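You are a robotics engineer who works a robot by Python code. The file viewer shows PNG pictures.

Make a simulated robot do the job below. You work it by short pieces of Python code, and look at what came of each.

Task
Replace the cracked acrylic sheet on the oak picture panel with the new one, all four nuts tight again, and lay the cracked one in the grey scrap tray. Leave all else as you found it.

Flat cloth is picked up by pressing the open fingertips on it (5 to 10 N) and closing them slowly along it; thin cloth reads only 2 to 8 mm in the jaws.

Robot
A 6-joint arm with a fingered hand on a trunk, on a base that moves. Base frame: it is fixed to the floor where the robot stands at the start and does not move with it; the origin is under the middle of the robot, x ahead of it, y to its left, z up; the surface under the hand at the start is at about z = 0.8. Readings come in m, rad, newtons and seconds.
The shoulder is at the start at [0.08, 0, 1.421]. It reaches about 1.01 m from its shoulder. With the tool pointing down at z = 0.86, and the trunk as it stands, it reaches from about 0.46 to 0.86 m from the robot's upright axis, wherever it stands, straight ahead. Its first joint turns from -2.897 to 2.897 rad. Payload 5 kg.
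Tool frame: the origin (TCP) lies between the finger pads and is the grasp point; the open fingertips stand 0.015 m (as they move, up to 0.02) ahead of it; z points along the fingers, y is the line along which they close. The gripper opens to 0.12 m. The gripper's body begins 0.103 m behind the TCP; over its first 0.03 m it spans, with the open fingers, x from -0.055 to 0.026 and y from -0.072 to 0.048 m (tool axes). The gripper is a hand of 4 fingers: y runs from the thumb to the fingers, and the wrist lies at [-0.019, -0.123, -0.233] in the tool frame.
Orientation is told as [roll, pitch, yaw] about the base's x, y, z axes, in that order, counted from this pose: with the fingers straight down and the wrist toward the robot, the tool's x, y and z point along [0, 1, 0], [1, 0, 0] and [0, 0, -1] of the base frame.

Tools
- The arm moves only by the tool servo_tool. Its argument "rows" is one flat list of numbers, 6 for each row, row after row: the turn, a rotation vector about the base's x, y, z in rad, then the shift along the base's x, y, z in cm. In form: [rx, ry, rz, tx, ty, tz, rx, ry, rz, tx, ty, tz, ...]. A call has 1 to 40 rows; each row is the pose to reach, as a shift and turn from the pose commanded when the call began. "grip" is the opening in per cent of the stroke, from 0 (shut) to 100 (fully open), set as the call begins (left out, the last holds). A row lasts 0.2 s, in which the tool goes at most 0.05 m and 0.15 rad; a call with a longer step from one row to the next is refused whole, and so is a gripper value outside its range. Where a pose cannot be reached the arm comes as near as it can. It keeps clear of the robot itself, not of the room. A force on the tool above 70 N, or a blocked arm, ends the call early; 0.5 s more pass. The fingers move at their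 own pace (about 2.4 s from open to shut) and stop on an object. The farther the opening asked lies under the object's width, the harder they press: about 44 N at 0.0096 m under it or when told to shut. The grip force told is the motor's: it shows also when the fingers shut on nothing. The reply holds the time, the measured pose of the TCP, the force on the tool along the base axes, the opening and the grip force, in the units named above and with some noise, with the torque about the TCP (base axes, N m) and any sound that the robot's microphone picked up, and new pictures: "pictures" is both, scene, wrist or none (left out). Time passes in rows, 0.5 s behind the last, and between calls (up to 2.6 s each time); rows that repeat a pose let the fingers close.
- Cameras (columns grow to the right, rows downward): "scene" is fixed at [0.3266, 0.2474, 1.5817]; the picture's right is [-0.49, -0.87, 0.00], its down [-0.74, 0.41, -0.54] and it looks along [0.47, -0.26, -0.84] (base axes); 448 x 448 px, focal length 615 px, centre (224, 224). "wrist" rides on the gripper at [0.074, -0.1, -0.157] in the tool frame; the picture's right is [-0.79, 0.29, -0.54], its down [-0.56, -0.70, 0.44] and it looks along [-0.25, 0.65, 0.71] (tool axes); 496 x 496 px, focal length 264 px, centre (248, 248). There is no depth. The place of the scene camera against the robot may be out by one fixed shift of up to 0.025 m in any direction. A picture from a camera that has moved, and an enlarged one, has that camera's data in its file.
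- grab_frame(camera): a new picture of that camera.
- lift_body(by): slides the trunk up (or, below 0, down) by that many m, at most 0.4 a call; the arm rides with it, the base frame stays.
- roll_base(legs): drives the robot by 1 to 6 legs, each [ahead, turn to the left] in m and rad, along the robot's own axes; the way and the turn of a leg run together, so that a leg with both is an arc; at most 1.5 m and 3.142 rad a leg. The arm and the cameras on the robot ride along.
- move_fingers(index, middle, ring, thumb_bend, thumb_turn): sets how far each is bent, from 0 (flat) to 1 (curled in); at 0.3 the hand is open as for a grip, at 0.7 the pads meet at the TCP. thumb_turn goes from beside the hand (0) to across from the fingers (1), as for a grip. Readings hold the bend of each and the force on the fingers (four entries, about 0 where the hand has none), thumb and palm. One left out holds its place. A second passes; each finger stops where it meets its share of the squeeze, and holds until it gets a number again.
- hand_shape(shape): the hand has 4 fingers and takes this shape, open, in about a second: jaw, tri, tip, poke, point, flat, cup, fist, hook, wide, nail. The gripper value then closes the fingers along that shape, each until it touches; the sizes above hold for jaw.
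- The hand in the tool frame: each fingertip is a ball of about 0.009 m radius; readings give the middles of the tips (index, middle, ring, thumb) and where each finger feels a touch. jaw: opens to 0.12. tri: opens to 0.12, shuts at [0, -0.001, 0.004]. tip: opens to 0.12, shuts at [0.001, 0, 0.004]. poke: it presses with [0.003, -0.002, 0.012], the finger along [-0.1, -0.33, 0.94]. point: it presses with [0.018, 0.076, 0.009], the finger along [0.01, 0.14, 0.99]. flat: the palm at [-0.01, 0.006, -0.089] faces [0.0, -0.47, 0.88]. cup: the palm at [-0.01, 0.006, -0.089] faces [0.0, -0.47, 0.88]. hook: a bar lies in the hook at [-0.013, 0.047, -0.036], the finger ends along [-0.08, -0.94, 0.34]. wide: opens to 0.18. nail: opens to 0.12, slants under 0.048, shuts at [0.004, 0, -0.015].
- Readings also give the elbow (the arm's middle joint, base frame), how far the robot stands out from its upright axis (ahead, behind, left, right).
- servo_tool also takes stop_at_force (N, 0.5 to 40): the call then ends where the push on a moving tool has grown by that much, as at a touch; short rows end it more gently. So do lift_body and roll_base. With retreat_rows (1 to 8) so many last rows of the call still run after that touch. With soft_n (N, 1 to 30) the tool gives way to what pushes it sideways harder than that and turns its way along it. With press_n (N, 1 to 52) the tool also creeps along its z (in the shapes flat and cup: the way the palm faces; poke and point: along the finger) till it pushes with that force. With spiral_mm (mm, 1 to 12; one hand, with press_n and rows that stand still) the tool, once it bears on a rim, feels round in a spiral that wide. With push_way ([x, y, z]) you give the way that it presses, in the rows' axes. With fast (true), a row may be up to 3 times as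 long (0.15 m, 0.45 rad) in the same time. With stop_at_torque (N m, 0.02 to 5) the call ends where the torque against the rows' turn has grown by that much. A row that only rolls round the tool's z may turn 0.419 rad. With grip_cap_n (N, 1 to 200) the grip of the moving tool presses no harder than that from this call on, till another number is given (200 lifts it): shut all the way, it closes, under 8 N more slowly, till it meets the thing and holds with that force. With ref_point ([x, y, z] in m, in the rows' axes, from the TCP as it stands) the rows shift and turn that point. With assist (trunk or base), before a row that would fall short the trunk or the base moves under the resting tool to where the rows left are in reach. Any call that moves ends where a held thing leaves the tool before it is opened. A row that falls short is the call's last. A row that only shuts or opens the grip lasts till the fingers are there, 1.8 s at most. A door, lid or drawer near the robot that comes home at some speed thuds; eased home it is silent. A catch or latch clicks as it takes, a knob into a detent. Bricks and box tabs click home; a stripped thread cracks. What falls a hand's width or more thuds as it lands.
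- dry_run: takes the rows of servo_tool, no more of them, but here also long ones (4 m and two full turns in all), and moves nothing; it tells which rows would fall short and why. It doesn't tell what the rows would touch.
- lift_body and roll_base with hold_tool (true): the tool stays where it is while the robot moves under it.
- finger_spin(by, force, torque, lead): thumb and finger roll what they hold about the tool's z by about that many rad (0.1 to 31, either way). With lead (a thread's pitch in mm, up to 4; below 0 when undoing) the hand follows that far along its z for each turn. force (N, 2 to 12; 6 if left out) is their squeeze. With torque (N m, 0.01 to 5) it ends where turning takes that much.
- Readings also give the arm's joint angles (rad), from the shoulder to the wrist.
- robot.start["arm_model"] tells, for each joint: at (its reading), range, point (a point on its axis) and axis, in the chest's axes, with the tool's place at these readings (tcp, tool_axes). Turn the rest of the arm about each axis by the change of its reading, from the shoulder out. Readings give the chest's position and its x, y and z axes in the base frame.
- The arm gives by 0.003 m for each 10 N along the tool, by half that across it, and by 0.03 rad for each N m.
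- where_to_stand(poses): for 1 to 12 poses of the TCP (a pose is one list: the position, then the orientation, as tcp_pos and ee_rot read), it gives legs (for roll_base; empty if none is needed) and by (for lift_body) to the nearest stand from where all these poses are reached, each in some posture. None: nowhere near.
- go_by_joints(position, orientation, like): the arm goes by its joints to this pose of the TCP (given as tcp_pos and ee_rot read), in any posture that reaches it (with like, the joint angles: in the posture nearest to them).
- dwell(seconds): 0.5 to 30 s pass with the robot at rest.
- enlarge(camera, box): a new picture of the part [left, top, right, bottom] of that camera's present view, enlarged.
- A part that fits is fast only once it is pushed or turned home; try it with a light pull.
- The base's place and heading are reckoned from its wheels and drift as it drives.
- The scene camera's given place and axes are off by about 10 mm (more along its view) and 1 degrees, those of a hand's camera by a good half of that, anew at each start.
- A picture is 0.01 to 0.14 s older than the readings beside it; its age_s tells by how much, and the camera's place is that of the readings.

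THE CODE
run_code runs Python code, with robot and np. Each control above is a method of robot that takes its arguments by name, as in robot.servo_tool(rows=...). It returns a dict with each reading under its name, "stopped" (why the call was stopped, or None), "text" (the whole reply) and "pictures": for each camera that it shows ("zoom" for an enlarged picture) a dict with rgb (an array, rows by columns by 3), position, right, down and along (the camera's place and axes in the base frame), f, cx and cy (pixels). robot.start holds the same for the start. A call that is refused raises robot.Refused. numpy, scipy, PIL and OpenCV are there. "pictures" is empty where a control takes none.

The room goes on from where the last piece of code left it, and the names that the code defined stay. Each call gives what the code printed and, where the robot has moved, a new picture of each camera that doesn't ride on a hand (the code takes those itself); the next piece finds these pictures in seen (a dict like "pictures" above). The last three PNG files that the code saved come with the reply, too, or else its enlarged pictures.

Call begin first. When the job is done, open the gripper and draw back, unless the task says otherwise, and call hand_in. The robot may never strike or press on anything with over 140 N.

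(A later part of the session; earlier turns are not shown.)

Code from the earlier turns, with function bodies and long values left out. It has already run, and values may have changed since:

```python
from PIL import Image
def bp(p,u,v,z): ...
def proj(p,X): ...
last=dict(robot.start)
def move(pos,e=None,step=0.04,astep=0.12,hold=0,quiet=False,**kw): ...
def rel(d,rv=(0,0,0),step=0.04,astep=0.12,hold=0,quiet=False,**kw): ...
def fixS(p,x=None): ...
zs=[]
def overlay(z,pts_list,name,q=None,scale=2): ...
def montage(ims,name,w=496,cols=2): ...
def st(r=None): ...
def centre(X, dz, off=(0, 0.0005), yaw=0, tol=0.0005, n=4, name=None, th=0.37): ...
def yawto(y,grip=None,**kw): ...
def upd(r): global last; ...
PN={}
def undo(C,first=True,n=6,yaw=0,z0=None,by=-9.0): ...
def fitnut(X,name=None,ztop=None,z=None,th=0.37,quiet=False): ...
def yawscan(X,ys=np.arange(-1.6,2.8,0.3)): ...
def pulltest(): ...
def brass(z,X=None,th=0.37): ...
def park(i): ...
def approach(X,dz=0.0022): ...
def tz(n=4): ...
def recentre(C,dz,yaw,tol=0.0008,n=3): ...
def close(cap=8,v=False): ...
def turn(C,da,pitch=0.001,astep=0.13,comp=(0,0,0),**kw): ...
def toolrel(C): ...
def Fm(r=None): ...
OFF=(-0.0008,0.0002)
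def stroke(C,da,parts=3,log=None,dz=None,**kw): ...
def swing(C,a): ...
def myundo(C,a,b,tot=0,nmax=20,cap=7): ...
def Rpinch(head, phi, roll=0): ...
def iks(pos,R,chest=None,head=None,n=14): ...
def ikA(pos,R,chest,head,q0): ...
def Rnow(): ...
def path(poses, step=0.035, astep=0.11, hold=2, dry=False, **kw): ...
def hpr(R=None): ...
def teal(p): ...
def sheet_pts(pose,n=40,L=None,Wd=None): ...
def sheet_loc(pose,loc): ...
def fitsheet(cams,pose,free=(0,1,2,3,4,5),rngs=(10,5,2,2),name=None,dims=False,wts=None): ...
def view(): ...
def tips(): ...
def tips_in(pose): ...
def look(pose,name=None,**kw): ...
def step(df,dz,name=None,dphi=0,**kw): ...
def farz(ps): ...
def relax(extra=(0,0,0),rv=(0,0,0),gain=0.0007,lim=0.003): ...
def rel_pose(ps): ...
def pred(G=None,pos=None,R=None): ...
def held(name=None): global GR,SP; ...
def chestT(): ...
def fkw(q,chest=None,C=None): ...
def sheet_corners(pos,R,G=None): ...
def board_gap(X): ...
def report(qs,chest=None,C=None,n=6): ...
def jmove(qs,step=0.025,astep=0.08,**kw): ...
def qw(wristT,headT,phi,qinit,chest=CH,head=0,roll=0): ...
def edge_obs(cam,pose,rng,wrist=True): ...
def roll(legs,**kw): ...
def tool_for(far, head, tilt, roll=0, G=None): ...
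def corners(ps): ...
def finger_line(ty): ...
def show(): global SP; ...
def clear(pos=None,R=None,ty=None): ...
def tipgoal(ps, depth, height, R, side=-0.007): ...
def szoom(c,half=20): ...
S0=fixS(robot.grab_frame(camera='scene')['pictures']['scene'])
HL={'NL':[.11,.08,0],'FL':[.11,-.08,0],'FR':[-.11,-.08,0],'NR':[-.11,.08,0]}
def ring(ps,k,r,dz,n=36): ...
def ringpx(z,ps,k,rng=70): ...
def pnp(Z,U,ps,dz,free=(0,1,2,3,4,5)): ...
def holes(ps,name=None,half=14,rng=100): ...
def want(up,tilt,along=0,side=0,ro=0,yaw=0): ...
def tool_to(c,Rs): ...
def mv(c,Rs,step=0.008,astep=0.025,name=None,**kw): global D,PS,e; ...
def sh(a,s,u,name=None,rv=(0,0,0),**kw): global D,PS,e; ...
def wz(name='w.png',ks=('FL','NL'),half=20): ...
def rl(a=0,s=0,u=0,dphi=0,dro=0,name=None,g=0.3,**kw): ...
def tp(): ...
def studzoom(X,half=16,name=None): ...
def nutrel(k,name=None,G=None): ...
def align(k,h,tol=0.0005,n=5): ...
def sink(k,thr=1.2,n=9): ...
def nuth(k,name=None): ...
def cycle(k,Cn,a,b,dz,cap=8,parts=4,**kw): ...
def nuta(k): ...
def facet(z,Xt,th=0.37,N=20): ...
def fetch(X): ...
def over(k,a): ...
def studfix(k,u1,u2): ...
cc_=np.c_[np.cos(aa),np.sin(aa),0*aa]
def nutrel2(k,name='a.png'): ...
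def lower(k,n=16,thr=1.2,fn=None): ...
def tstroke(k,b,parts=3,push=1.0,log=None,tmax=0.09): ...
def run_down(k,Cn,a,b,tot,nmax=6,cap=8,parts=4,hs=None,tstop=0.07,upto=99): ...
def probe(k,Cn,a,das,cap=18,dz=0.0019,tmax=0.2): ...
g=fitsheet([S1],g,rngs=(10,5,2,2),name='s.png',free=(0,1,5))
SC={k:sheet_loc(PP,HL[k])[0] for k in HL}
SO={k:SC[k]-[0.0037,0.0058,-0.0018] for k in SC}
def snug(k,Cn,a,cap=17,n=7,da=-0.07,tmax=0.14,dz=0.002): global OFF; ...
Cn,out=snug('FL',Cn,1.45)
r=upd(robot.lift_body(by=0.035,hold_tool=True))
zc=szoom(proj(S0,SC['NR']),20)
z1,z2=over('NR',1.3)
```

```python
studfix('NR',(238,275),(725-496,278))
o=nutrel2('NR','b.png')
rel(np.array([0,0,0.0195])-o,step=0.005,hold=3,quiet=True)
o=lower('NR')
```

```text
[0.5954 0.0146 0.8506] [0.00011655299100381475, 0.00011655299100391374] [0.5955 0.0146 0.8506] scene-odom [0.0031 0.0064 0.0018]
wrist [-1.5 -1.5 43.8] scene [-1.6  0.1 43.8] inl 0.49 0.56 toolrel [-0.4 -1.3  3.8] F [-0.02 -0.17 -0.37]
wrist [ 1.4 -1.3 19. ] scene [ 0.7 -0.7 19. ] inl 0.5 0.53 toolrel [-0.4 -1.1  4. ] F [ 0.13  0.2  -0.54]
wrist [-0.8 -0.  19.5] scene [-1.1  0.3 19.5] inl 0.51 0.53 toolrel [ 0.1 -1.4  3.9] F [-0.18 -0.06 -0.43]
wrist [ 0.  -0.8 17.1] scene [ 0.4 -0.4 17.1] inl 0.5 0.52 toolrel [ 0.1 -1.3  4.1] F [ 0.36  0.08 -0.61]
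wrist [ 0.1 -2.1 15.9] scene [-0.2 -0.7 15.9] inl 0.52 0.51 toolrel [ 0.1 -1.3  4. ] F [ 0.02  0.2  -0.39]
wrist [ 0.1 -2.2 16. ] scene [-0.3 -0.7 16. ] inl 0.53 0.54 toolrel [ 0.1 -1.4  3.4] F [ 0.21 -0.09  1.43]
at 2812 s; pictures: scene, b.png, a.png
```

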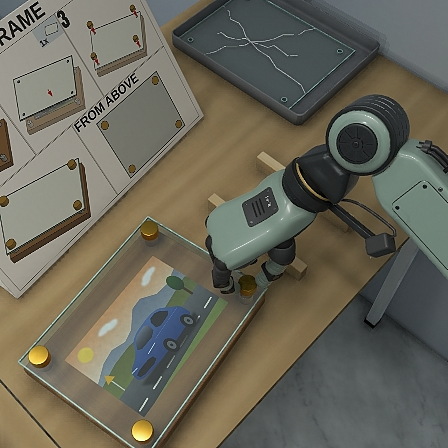

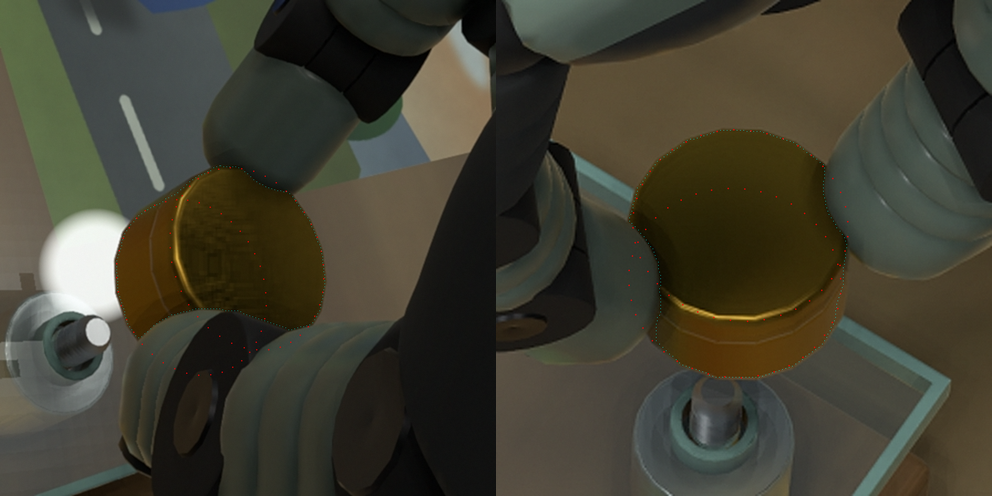

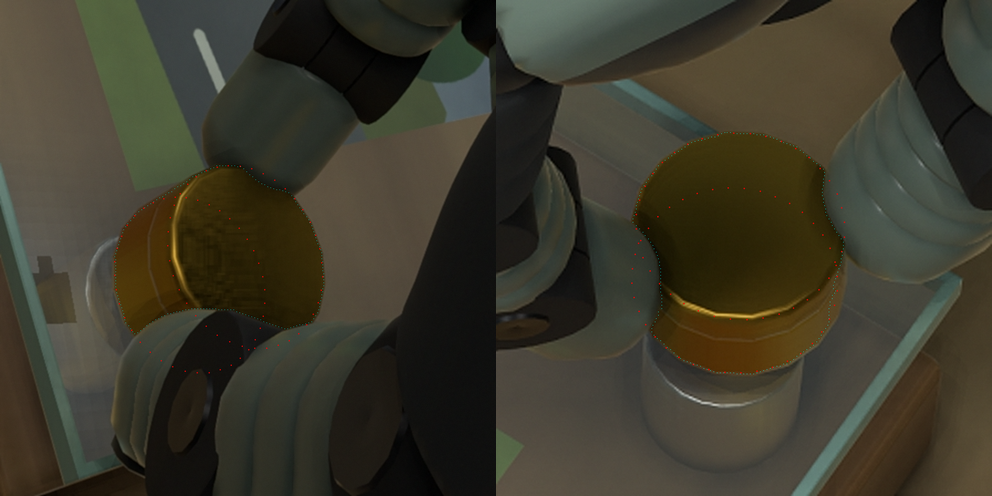

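```python
SO['NR']=bp(z2,725-496,278,0.8529);print(SO['NR'])
rel([0,0,0.003],hold=3,quiet=True)
o=lower('NR')
```

```text
[0.5944 0.0138 0.8529]
wrist [ 0.6  0.2 14.6] scene [ 1.1 -0.8 14.6] inl 0.51 0.47 toolrel [ 0.2 -1.5  3.9] F [ 0.03  0.41 -0.77]
wrist [ 0.6  1.7 15.4] scene [ 0.3 -0.  15.4] inl 0.51 0.51 toolrel [ 0.2 -1.5  3.9] F [-0.29 -0.01 -0.55]
wrist [ 1.2  1.5 14.4] scene [ 0.6 -0.  14.4] inl 0.52 0.52 toolrel [-0.2 -1.6  3.8] F [ 0.   -0.03 -0.49]
wrist [ 0.2  3.2 14. ] scene [-0.2  0.5 14. ] inl 0.52 0.5 toolrel [-0.2 -1.6  3.9] F [ 0.08  0.33 -0.73]
wrist [-0.3  1.5 13.8] scene [-0.9  0.  13.8] inl 0.52 0.56 toolrel [-0.3 -1.5  3.8] F [ 0.07  0.38 -0.36]
wrist [ 1.5  0.9 13.4] scene [-0.4 -0.1 13.4] inl 0.53 0.54 toolrel [ 0.2 -1.5  4. ] F [ 0.13  0.1  -0.33]
wrist [ 1.3  0.9 12.2] scene [-0.  -0.1 12.2] inl 0.53 0.51 toolrel [ 0.2 -1.5  4. ] F [-0.28  0.11 -0.51]
wrist [ 1.   1.9 12.3] scene [-0.3  0.3 12.3] inl 0.53 0.53 toolrel [ 0.2 -1.3  4.3] F [-0.05 -0.14 -0.3 ]
wrist [-1.2  3.  11. ] scene [-0.8  0.4 11. ] inl 0.59 0.64 toolrel [ 0.8 -2.1  3.3] F [-0.8  -0.08 -1.12]
wrist [-1.2  3.  11. ] scene [-0.8  0.4 11. ] inl 0.59 0.64 toolrel [ 0.6 -2.   3. ] F [-0.77  0.04  1.66]
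at 2823 s; pictures: scene, a.png
```

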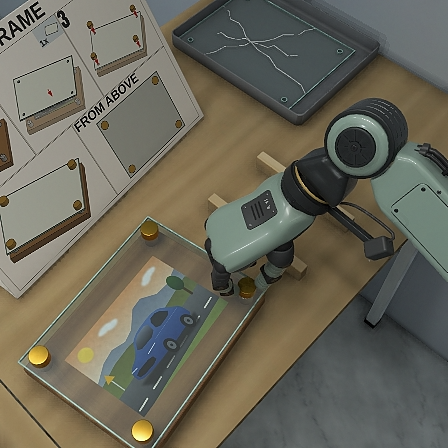

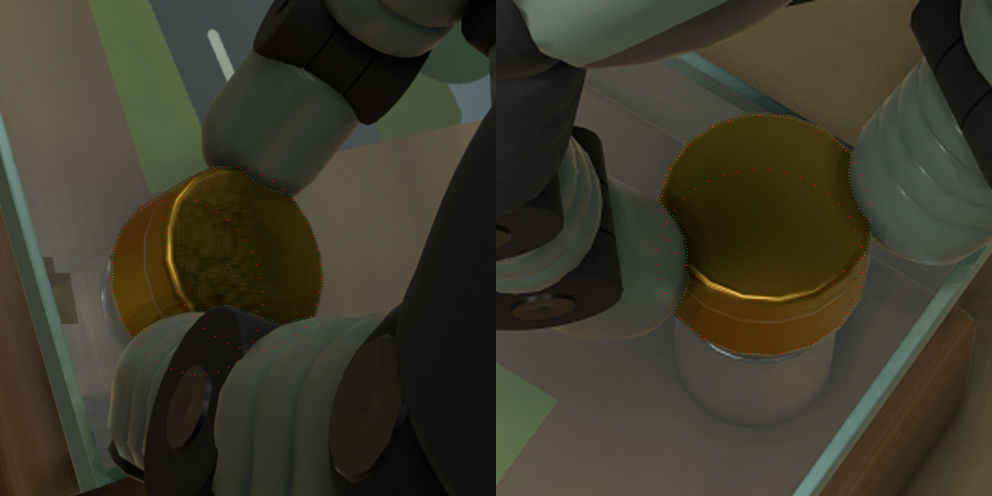

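```python
print(nuth('NR'))
Cn,done,tq=tstroke('NR',-0.7,parts=4);tot=-done
Cn,tot,hs=run_down('NR',Cn,1.6,-0.7,tot,nmax=2,parts=4)
```

```text
(np.float64(9.22), np.float64(0.08), 0.52)
    F[-2.3, 1.9, 0.3] T0.04 r[1.2, -2.3, 3.0] | F[0.4, 2.6, 0.4] T0.00 r[1.2, -2.2, 2.7] | F[0.7, 1.3, 3.0] T0.01 r[1.0, -2.2, 2.0] | F[3.0, 0.8, 0.4] T0.05 r[1.6, -1.7, 2.5] nut [1.1, 2.3, 10.8] None
 height,side,inl [8.97, 0.21, 0.61] nut [-0.1  0.5 11.3] left [-0.5 -0.3 -0.6]
    F[0.5, 2.3, -0.1] T0.03 r[0.7, -1.6, 2.4] | F[1.1, 0.7, 0.6] T0.03 r[0.3, -1.9, 2.1] | F[1.6, 1.6, 1.5] T0.01 r[1.4, -2.2, 1.8] | F[2.2, -0.7, 1.2] T0.00 r[0.9, -1.5, 2.1] nut [-0.4, 2.4, 11.0] None
tot 4.3
 height,side,inl [8.6, 0.23, 0.69] nut [-0.5 -0.5 11. ] left [ 0.6 -0.6  0.3]
    F[-1.4, 2.0, 0.5] T0.03 r[0.4, -1.7, 1.7] | F[0.4, 2.7, -0.4] T0.03 r[0.7, -1.9, 1.4] | F[1.0, 2.2, 0.1] T-0.01 r[0.7, -2.0, 1.4] | F[3.7, 0.9, 1.6] T0.00 r[1.0, -1.7, 1.3] nut [-0.5, 2.3, 10.2] None
tot 6.6
at 2865 s; pictures: scene, s.png, a.png
```

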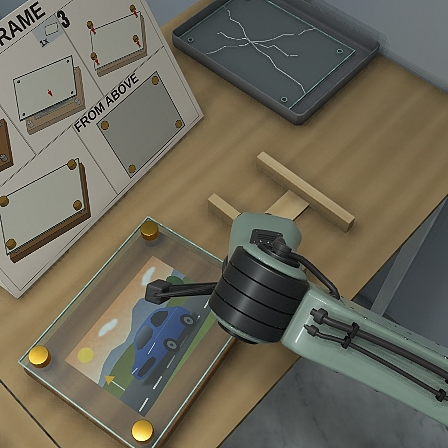

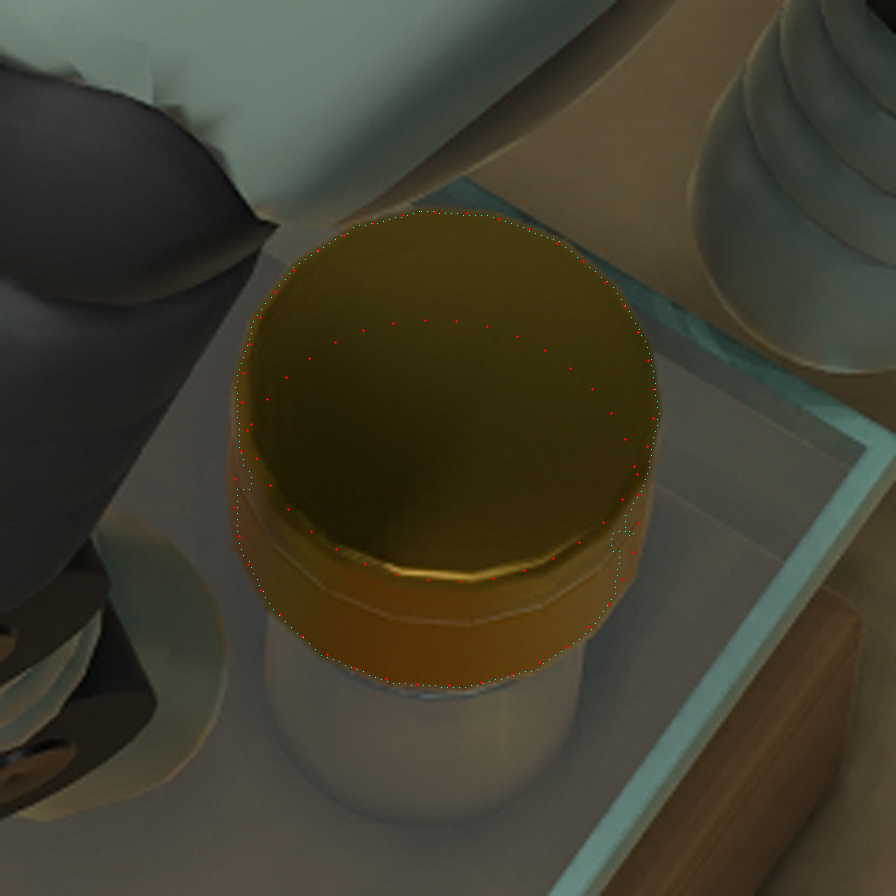

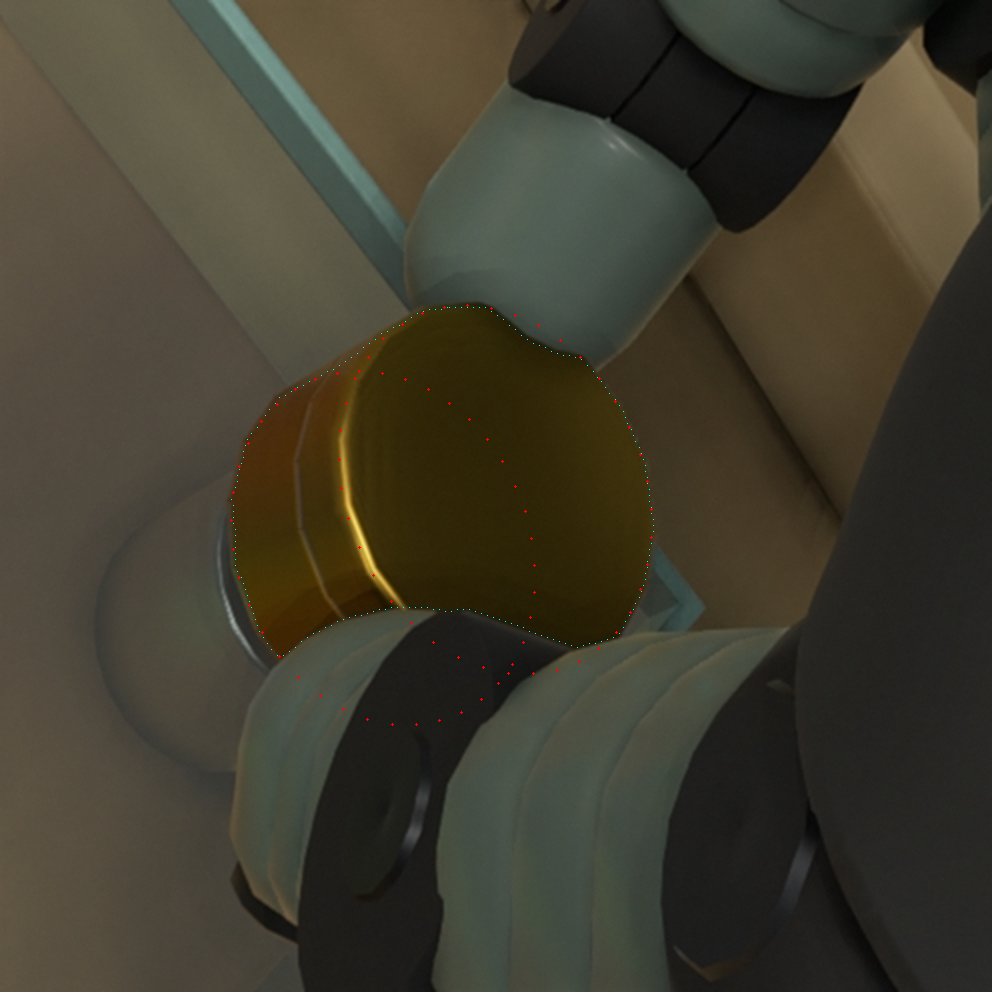

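```python
Cn,tot,hs=run_down('NR',Cn,1.6,-0.5,tot,nmax=9,parts=4,hs=hs,upto=22)
```

```text
height,side,inl [8.25, 0.24, 0.63] nut [-0.6 -0.1 10.1] left [-0.1 -0.7 -0.4]
    F[0.5, 2.4, 1.1] T0.01 r[1.0, -2.1, 2.9] | F[0.5, -0.0, 1.8] T0.02 r[1.1, -2.6, 2.3] | F[0.9, 1.9, 0.3] T0.01 r[2.2, -2.7, 2.3] | F[2.5, 1.4, 0.2] T0.04 r[1.8, -2.8, 2.3] nut [0.9, 4.0, 10.5] None
tot 8.7
 height,side,inl [7.93, 0.26, 0.65] nut [-0.  -0.  10.1] left [-0.4 -0.1 -0.1]
    F[-0.4, 0.8, -0.1] T-0.02 r[0.7, -0.8, 1.7] | F[-1.0, 0.8, 0.4] T0.00 r[0.9, -1.2, 1.5] | F[1.4, 3.0, -0.1] T0.01 r[1.7, -1.2, 1.3] | F[2.5, 0.8, 0.5] T0.00 r[1.4, -0.9, 1.5] nut [0.1, 3.0, 9.8] None
tot 10.8
 height,side,inl [7.58, 0.28, 0.66] nut [-0.4  1.8  9.6] left [ 0.4 -0.4  0.4]
    F[-0.2, 0.3, 0.4] T0.03 r[0.6, -2.2, 1.5] | F[-0.2, 1.1, 0.3] T0.03 r[0.3, -2.0, 1.4] | F[1.6, 2.7, 0.8] T0.04 r[1.0, -1.9, 0.9] | F[0.5, 1.4, 1.4] T0.01 r[0.8, -2.2, 0.8] nut [-1.6, 2.6, 9.7] None
tot 12.9
 height,side,inl [7.24, 0.3, 0.63] nut [0.2 0.3 9.2] left [0.6 0.1 0.1]
    F[-1.5, 0.4, -0.2] T0.03 r[0.1, -0.7, 1.9] | F[0.2, 2.6, -0.2] T0.03 r[0.4, -0.7, 2.1] | F[1.4, 2.6, 0.2] T0.02 r[0.8, -0.7, 1.6] | F[2.0, 2.9, 0.0] T-0.01 r[0.8, -1.1, 1.5] nut [-0.8, 2.4, 9.3] None
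tot 15.0
 height,side,inl [6.96, 0.31, 0.66] nut [1.2 0.6 8.8] left [-0.5 -0.1  0.5]
    F[-0.6, 0.0, -0.1] T-0.01 r[1.1, -1.4, 1.2] | F[0.2, 2.0, -0.3] T0.02 r[1.6, -1.2, 1.2] | F[1.0, 1.8, 0.3] T0.01 r[2.1, -1.3, 0.9] | F[1.1, 1.6, 0.8] T-0.01 r[2.6, -1.2, 1.3] nut [-0.2, 3.1, 8.6] None
tot 17.1
 height,side,inl [6.63, 0.32, 0.67] nut [-0.1 -0.2  8.1] left [-0.3 -0.  -0.4]
    F[-0.1, 0.9, -0.2] T0.03 r[0.4, -1.2, 2.5] | F[0.0, 0.8, 0.4] T-0.01 r[1.0, -1.6, 2.8] | F[-0.5, 0.3, 0.6] T0.04 r[0.7, -2.2, 2.8] | F[1.5, 3.0, 2.1] T0.05 r[1.9, -2.3, 2.6] nut [-1.2, 2.6, 8.3] None
tot 19.2
 height,side,inl [6.32, 0.34, 0.66] nut [-0.1 -0.6  7.6] left [-0.2 -0.5 -0. ]
    F[1.8, 2.1, 0.3] T0.04 r[0.8, -2.0, 2.3] | F[0.6, -0.2, 0.3] T0.01 r[1.1, -2.6, 2.1] | F[1.6, 2.1, 0.5] T0.04 r[2.2, -2.9, 1.7] | F[1.3, 2.7, -0.4] T0.04 r[2.3, -3.0, 2.5] nut [-1.0, 2.6, 8.4] None
tot 21.3
 height,side,inl [5.95, 0.38, 0.64] nut [-0.3 -1.4  8.3] left [1.1 0.5 0.2]
    F[-2.5, 2.5, 0.1] T0.01 r[-0.6, -2.3, 3.3] nut [-1.6, 1.5, 8.6] None
tot 21.8
 height,side,inl [5.94, 0.35, 0.63] nut [-0.5  0.   8. ] left [-0.4  0.1  1. ]
    F[-0.5, 0.8, 0.2] T0.00 r[0.9, -0.7, 2.0] | F[0.1, 2.8, 0.0] T0.04 r[1.8, -0.6, 2.0] | F[1.5, 1.8, 0.1] T-0.01 r[1.8, -1.1, 1.7] | F[2.2, 0.7, 1.1] T0.03 r[1.6, -0.8, 2.0] nut [-0.3, 2.7, 7.0] None
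tot 23.9
at 3020 s; pictures: scene, s.png, a.png
```

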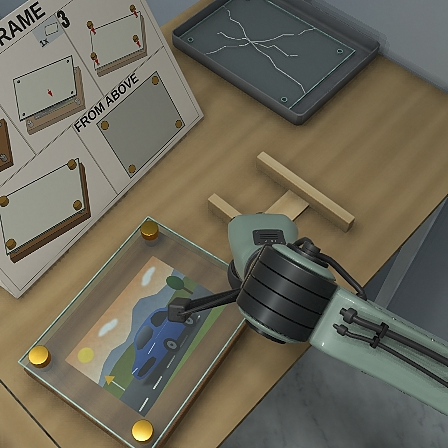

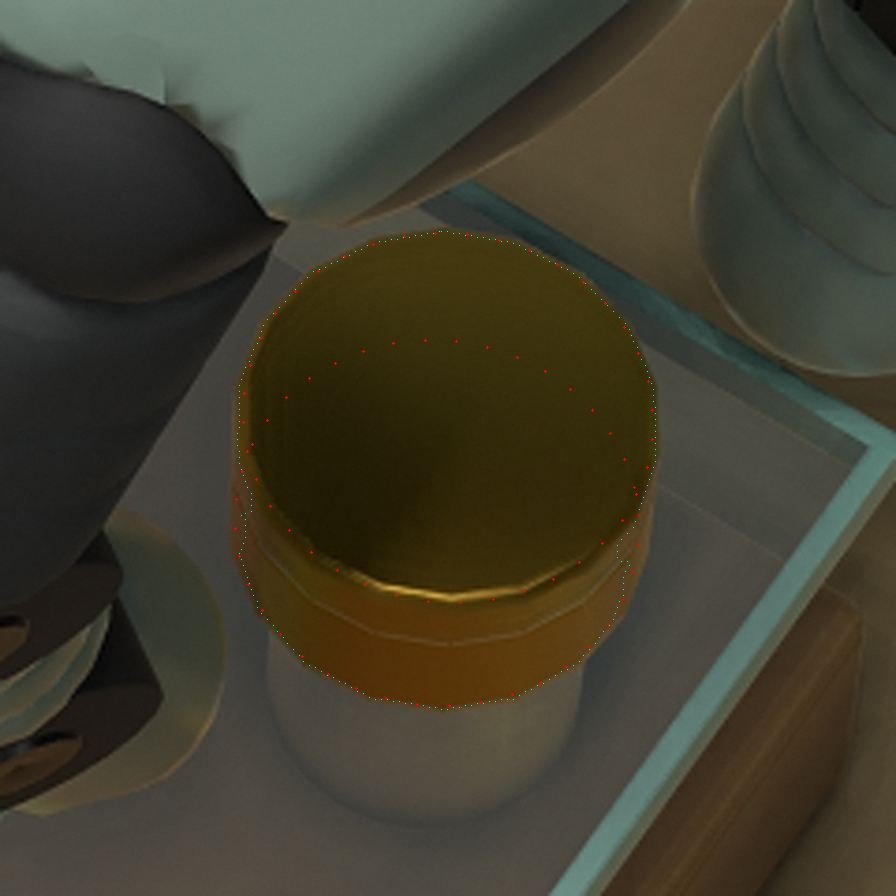

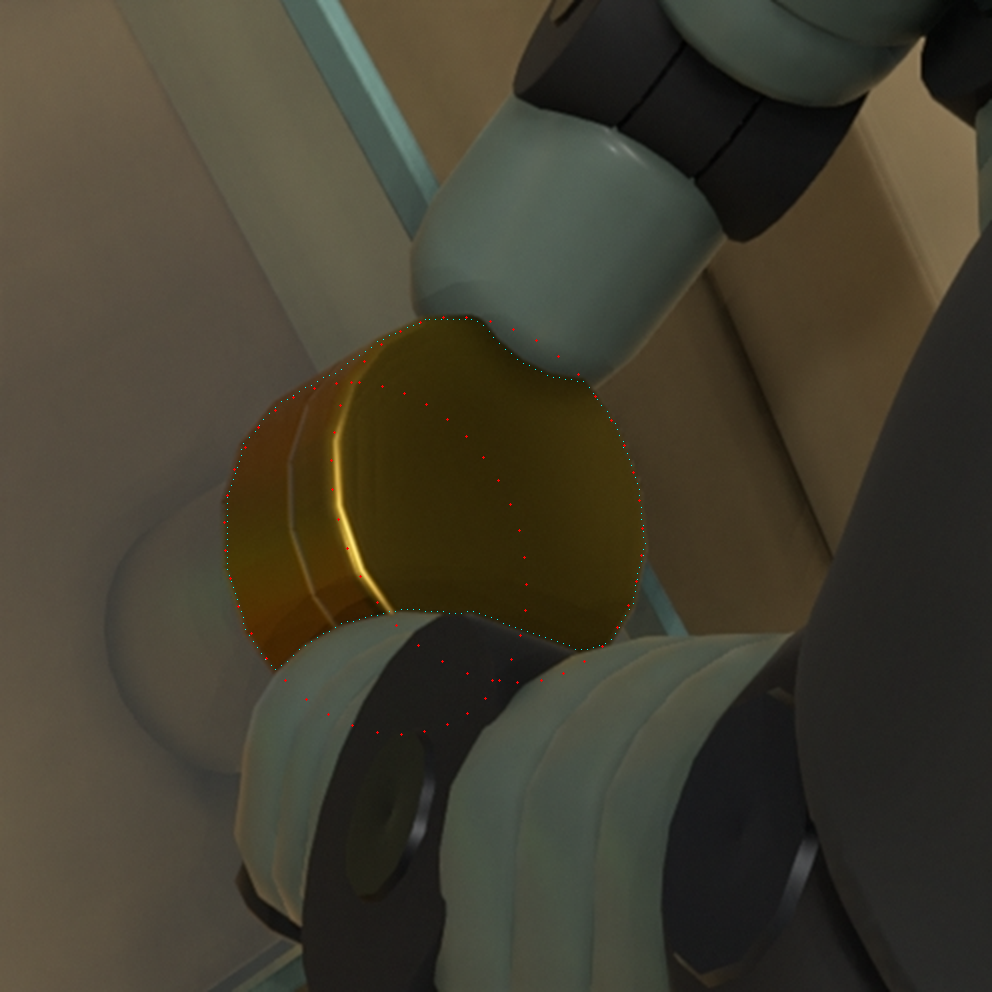

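```python
Cn,tot,hs=run_down('NR',Cn,1.6,-0.1,tot,nmax=4,hs=hs,tstop=0.06,cap=9)
```

```text
height,side,inl [5.63, 0.36, 0.73] nut [-0.2  0.1  7.8] left [ 0.3 -0.4 -0. ]
    F[-0.5, 1.7, -0.1] T0.04 r[0.3, -1.5, 2.6] | F[-0.5, 1.4, -0.0] T0.03 r[0.5, -1.7, 2.4] | F[1.3, 1.9, 0.5] T0.02 r[0.3, -1.5, 2.4] | F[-0.0, 0.4, 0.9] T0.01 r[0.7, -2.0, 2.6] | F[-0.0, 0.2, 0.0] T0.02 r[0.5, -2.1, 2.5] | F[1.2, 0.5, 0.3] T0.05 r[1.2, -2.0, 2.2] nut [-1.3, 1.8, 7.7] None
tot 25.6
 height,side,inl [5.4, 0.38, 0.71] nut [0.8 0.4 8. ] left [ 0.2 -0.3  0.4]
    F[-2.0, 1.5, 0.3] T0.03 r[0.7, -1.6, 3.0] | F[-0.2, 2.5, 0.3] T0.05 r[0.3, -1.5, 3.1] | F[-1.0, 1.9, 2.5] T0.08 r[-0.1, -1.9, 3.1] nut [-2.3, 0.7, 6.8] None
tot 26.5
at 3058 s; pictures: scene, s.png, a.png
```

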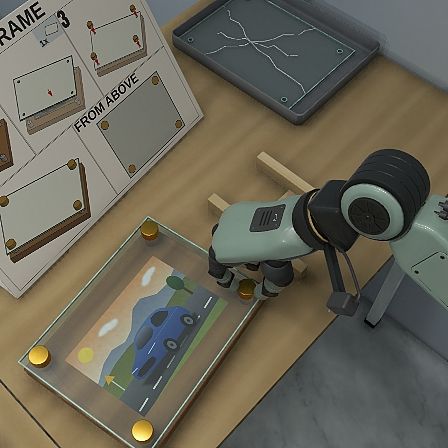

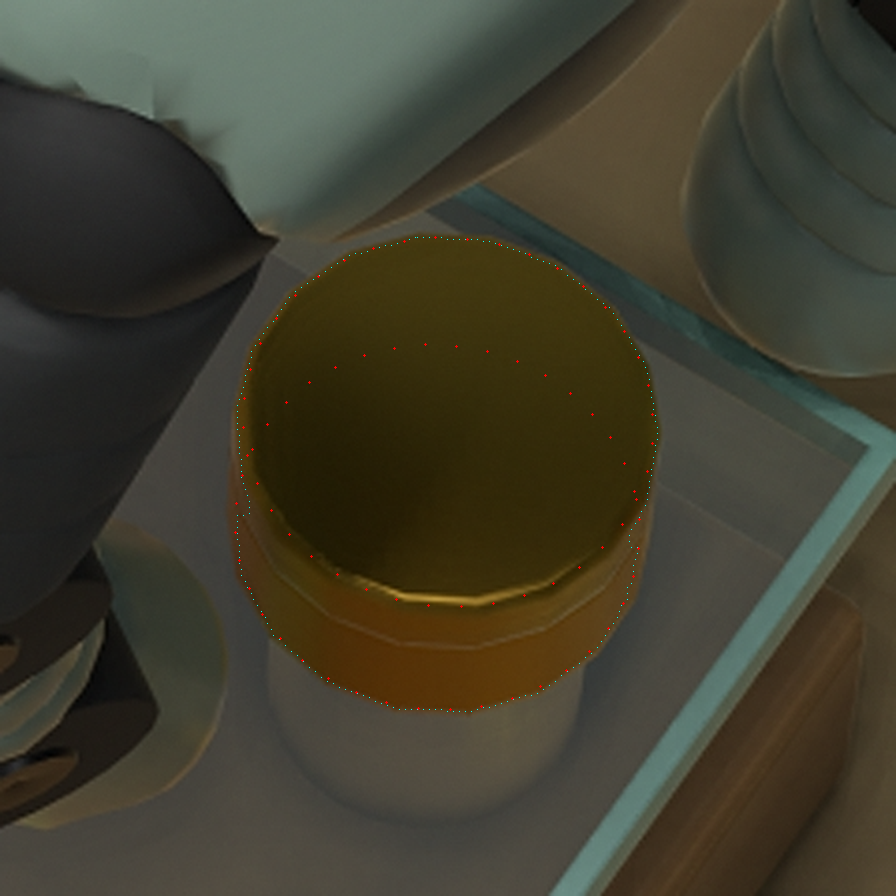

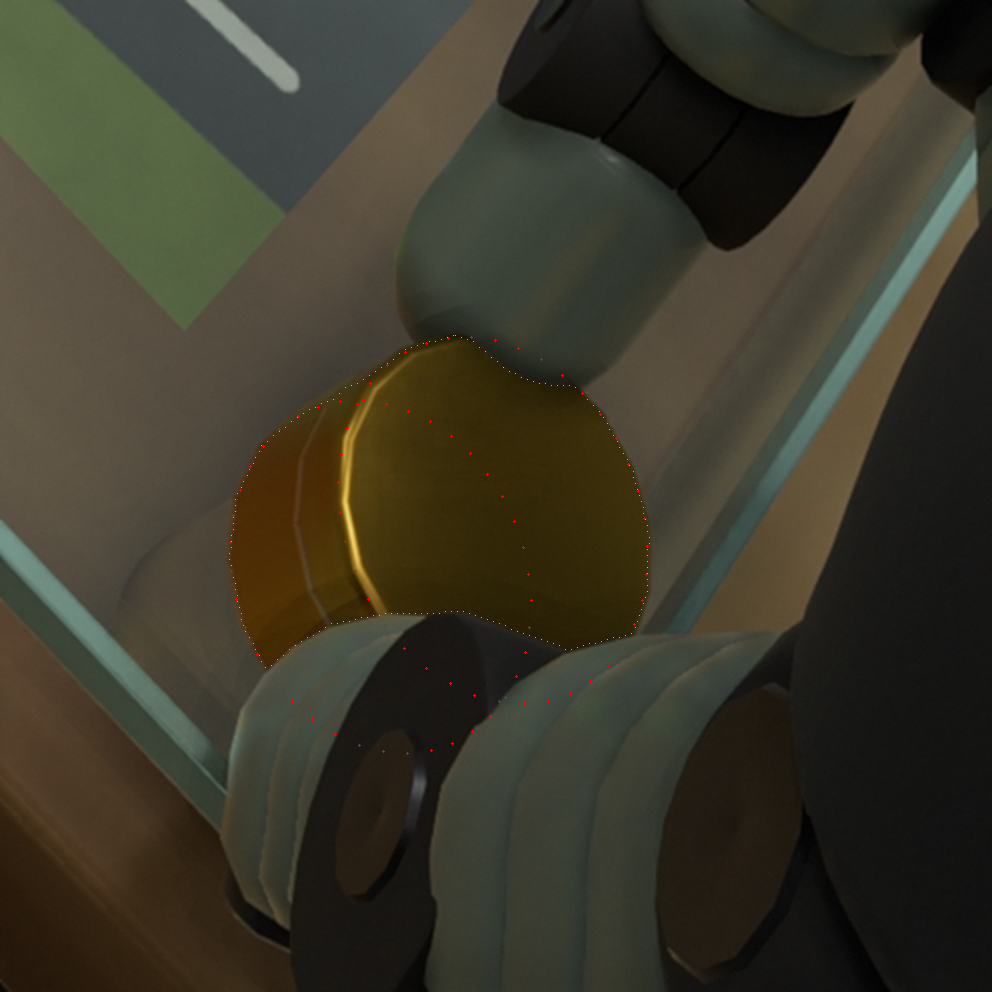

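```python
Cn,out=snug('NR',Cn,1.3,dz=0.0023)
print(nuth('NR'),nuta('NR'))
```

```text
facet (0.339, 0.07, 205) left [-0.5 -0.1  0.1]
   yaw 1.23 F [0.5, -0.1, 0.2] Tz 0.088 toolrel [1.1, -0.5, 2.7] w 0.0214 None
   yaw 1.16 F [-0.5, -0.7, 0.4] Tz 0.1 toolrel [1.5, -0.6, 2.6] w 0.0215 None
   yaw 1.10 F [-0.7, -0.4, 0.3] Tz 0.118 toolrel [1.5, -0.6, 2.6] w 0.0215 None
   yaw 1.02 F [-0.3, -0.2, -0.0] Tz 0.12 toolrel [1.3, -0.6, 2.7] w 0.0214 None
   yaw 0.95 F [-0.5, -0.3, 0.6] Tz 0.132 toolrel [1.3, -0.7, 2.5] w 0.0214 None
   yaw 0.88 F [-1.2, 0.6, -0.1] Tz 0.116 toolrel [0.4, -0.6, 2.8] w 0.0215 None
   yaw 0.82 F [-1.2, 1.5, 0.2] Tz 0.116 toolrel [-0.2, -0.4, 2.9] w 0.0213 None
 facet (0.071, 0.073, 204) hand turned 0.48 nut turned (mod 0.349) 0.268
(np.float64(5.39), np.float64(0.38), 0.62) (0.075, 0.069, 294)
at 3098 s; pictures: scene, a.png
```

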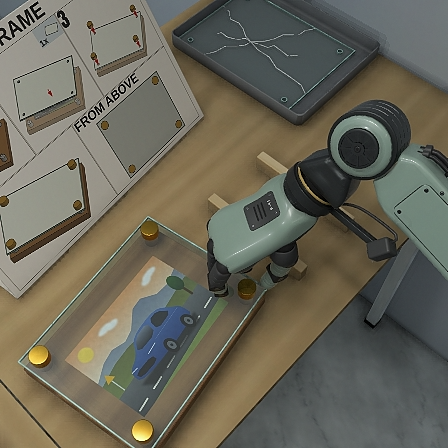

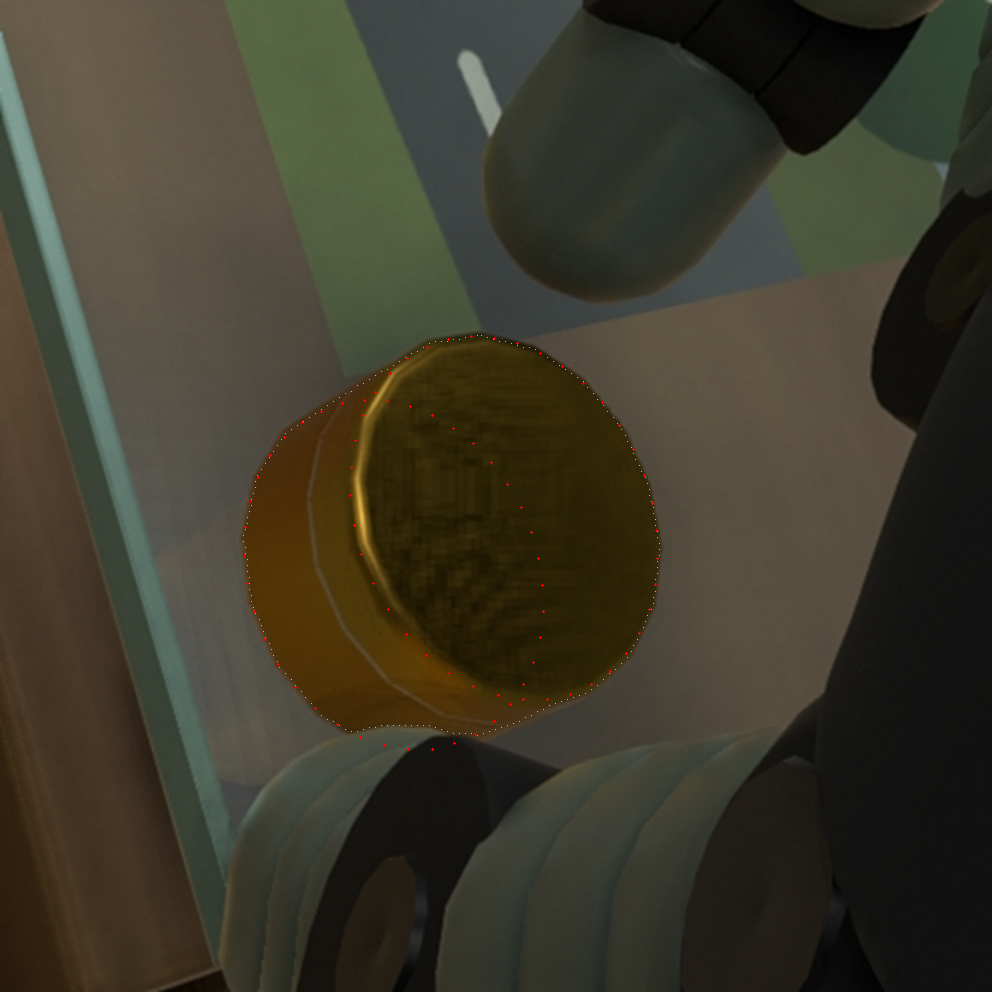

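```python
Cn,out=snug('NR',Cn,1.3,dz=0.0023,cap=18,n=6)
def visit(k,a):
    rel([0,0,0.035],step=0.008,quiet=True,grip=31)
    X=SO[k]+[0,0,0.0065]
    move([X[0],X[1],0.90],[0,0,a],step=0.03,astep=0.12,hold=2,quiet=True)
    C,im=fitnut(X);assert np.linalg.norm(C-X)<0.008
    C=centre(C,0.02,off=OFF,yaw=a,tol=0.001,th=0.42);C=centre(C,0.007,off=OFF,yaw=a,tol=0.001,th=0.42)
    return C
fitnut.__defaults__=(None,None,None,0.43,False)
Cn=visit('NL',0.3)
Cn,out=snug('NL',Cn,0.3,dz=0.0023,cap=17,n=6)
```

```text
facet (0.069, 0.071, 204) left [-0.4 -0.2 -0.5]
   yaw 1.23 F [-0.9, 2.3, 0.7] Tz 0.07 toolrel [0.4, -1.6, 3.0] w 0.019 None
   yaw 1.16 F [0.8, 2.6, 0.4] Tz 0.088 toolrel [0.2, -1.9, 3.1] w 0.0178 None
   yaw 1.10 F [1.1, 0.2, 0.3] Tz 0.108 toolrel [0.4, -2.4, 3.1] w 0.0176 None
   yaw 1.03 F [1.4, 2.2, 0.0] Tz 0.16 toolrel [0.4, -2.1, 3.1] w 0.0176 None
 facet (0.047, 0.08, 203) hand turned 0.27 nut turned (mod 0.349) 0.022
nut [0.4953 0.2128 0.8607] rel tcp mm [ -1.9   1.6 -39.8] inl 0.88
nut [0.4955 0.2127 0.8603] rel tcp mm [ -1.7   1.5 -40.2] inl 0.87
nut [0.4959 0.2134 0.8603] rel tcp mm [  0.7  -0.7 -19.7] inl 0.76
nut [0.4959 0.2126 0.8607] rel tcp mm [ -0.9   1.3 -19.4] inl 0.79
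nut [0.4956 0.2118 0.8599] rel tcp mm [ -0.5  -0.3 -20.4] inl 0.76
t 3132.8 tcp [0.4961, 0.2121, 0.8803] [-0.001, -0.003, 0.305] F [-0.27, -0.24, 0.11] T [0.0, 0.01, 0.0] w 0.0384 g 0.0 ff [0.0, 0.0, 0.1, 0.0, 0.0, 0.0] tips [0.0002, 0.0277, 0.0043] [0.0, -0.0289, 0.0041] stopped None
    stops so far : 2
nut [0.4955 0.2118 0.8599] rel tcp mm [ -0.6  -0.3 -20.4] inl 0.75
nut [0.4963 0.2132 0.8592] rel tcp mm [-1.5 -0.3 -7.8] inl 0.73
t 3134.1 tcp [0.4978, 0.2135, 0.867] [-0.001, -0.003, 0.305] F [0.07, -0.13, -0.3] T [0.04, -0.01, -0.01] w 0.0384 g 0.1 ff [0.0, 0.0, 0.1, 0.0, 0.0, 0.1] tips [0.0002, 0.0277, 0.0043] [0.0, -0.0289, 0.0041] stopped None
    stops so far : 2
 facet (0.016, 0.066, 204) left [ 0.   0.5 -0.2]
   yaw 0.23 F [0.6, -1.2, 0.1] Tz 0.094 toolrel [0.9, -1.7, 2.9] w 0.019 None
   yaw 0.16 F [3.6, 0.4, 0.0] Tz 0.112 toolrel [1.1, -1.3, 2.8] w 0.0193 None
   yaw 0.09 F [1.9, 1.4, 2.2] Tz 0.148 toolrel [1.1, -1.7, 2.5] w 0.0192 None
 facet (0.281, 0.069, 203) hand turned 0.20 nut turned (mod 0.349) 0.084
at 3158 s; pictures: scene, a.png
```

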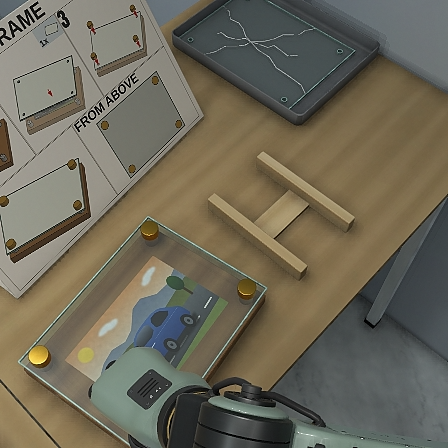

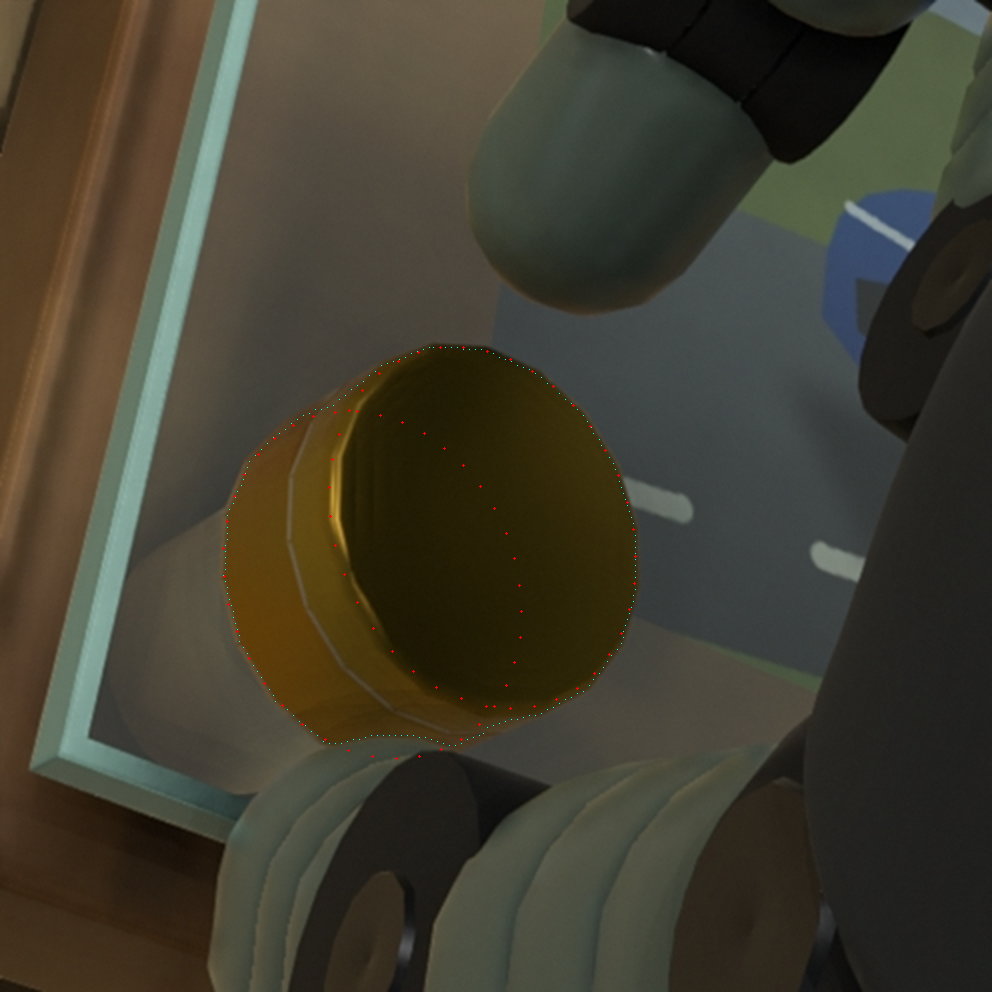

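```python
rel([0,0,0.04],step=0.008,quiet=True,grip=31)
move([0.50,0.16,0.96],[0,0,0],step=0.03,hold=1,quiet=True)
V1=view()
move([0.56,-0.20,0.98],[0,0,0],step=0.03,hold=1,quiet=True)
V2=view()
r=upd(robot.hand_shape(shape='jaw'));rel([0,0,0],hold=10,grip=100,grip_cap_n=200,quiet=True)
r=upd(robot.lift_body(by=0.10));st()
move([0.47,-0.36,1.08],[0,0,-0.4],step=0.03,hold=2);
S9=robot.grab_frame(camera='scene')['pictures']['scene']
I=lambda p:Image.fromarray(np.asarray(p['rgb']).astype(np.uint8))
montage([I(robot.start['pictures']['scene']),I(S9)],'cmp.png',w=672)
montage([I(V1),I(V2)],'w.png',w=672)
montage([I(szoom(proj(S0,SC[k]),20)) for k in ('FL','FR','NL','NR')],'m.png',w=448)
for k in HL: print(k,nuth(k),nuta(k))
g=fitsheet([fixS(S9)],g,rngs=(4,2,2))
```

```text
t 3169.0 tcp [0.5592, -0.1976, 1.0805] [-0.006, 0.002, -0.006] F [-0.8, -0.1, -0.4] T [0.01, -0.02, 0.0] w 0.1135 g 0.1 ff [0.1, 0.0, 0.0, 0.0, 0.0, 0.0] tips [0.0079, 0.0691, 0.0042] [-0.0004, -0.0704, 0.0021] stopped None
    stops so far : 2
{'t': 3171.5, 'stopped': None, 'tcp_pos': [0.4726, -0.3608, 1.0821], 'ee_rot': [0.001, -0.001, -0.396], 'ft_force': [-0.9, -0.6, -0.4], 'wrist_torque': [0.0, -0.03, 0.01], 'width': 0.1135, 'grip_force': 0.1}
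NL (np.float64(5.86), np.float64(0.27), 0.35) (0.282, 0.072, 359)
FL (np.float64(5.57), np.float64(0.63), 0.53) (0.171, 0.072, 336)
FR (np.float64(5.51), np.float64(0.51), 0.73) (0.194, 0.07, 270)
NR (np.float64(5.38), np.float64(0.37), 0.65) (0.044, 0.07, 294)
sheet [0.6218 0.1547 0.8409] rpy deg [  0.12   0.29 116.43] n [[38, 38, 35, 38]] res 0.04
at 3181 s; pictures: scene, cmp.png, w.png, m.png
```

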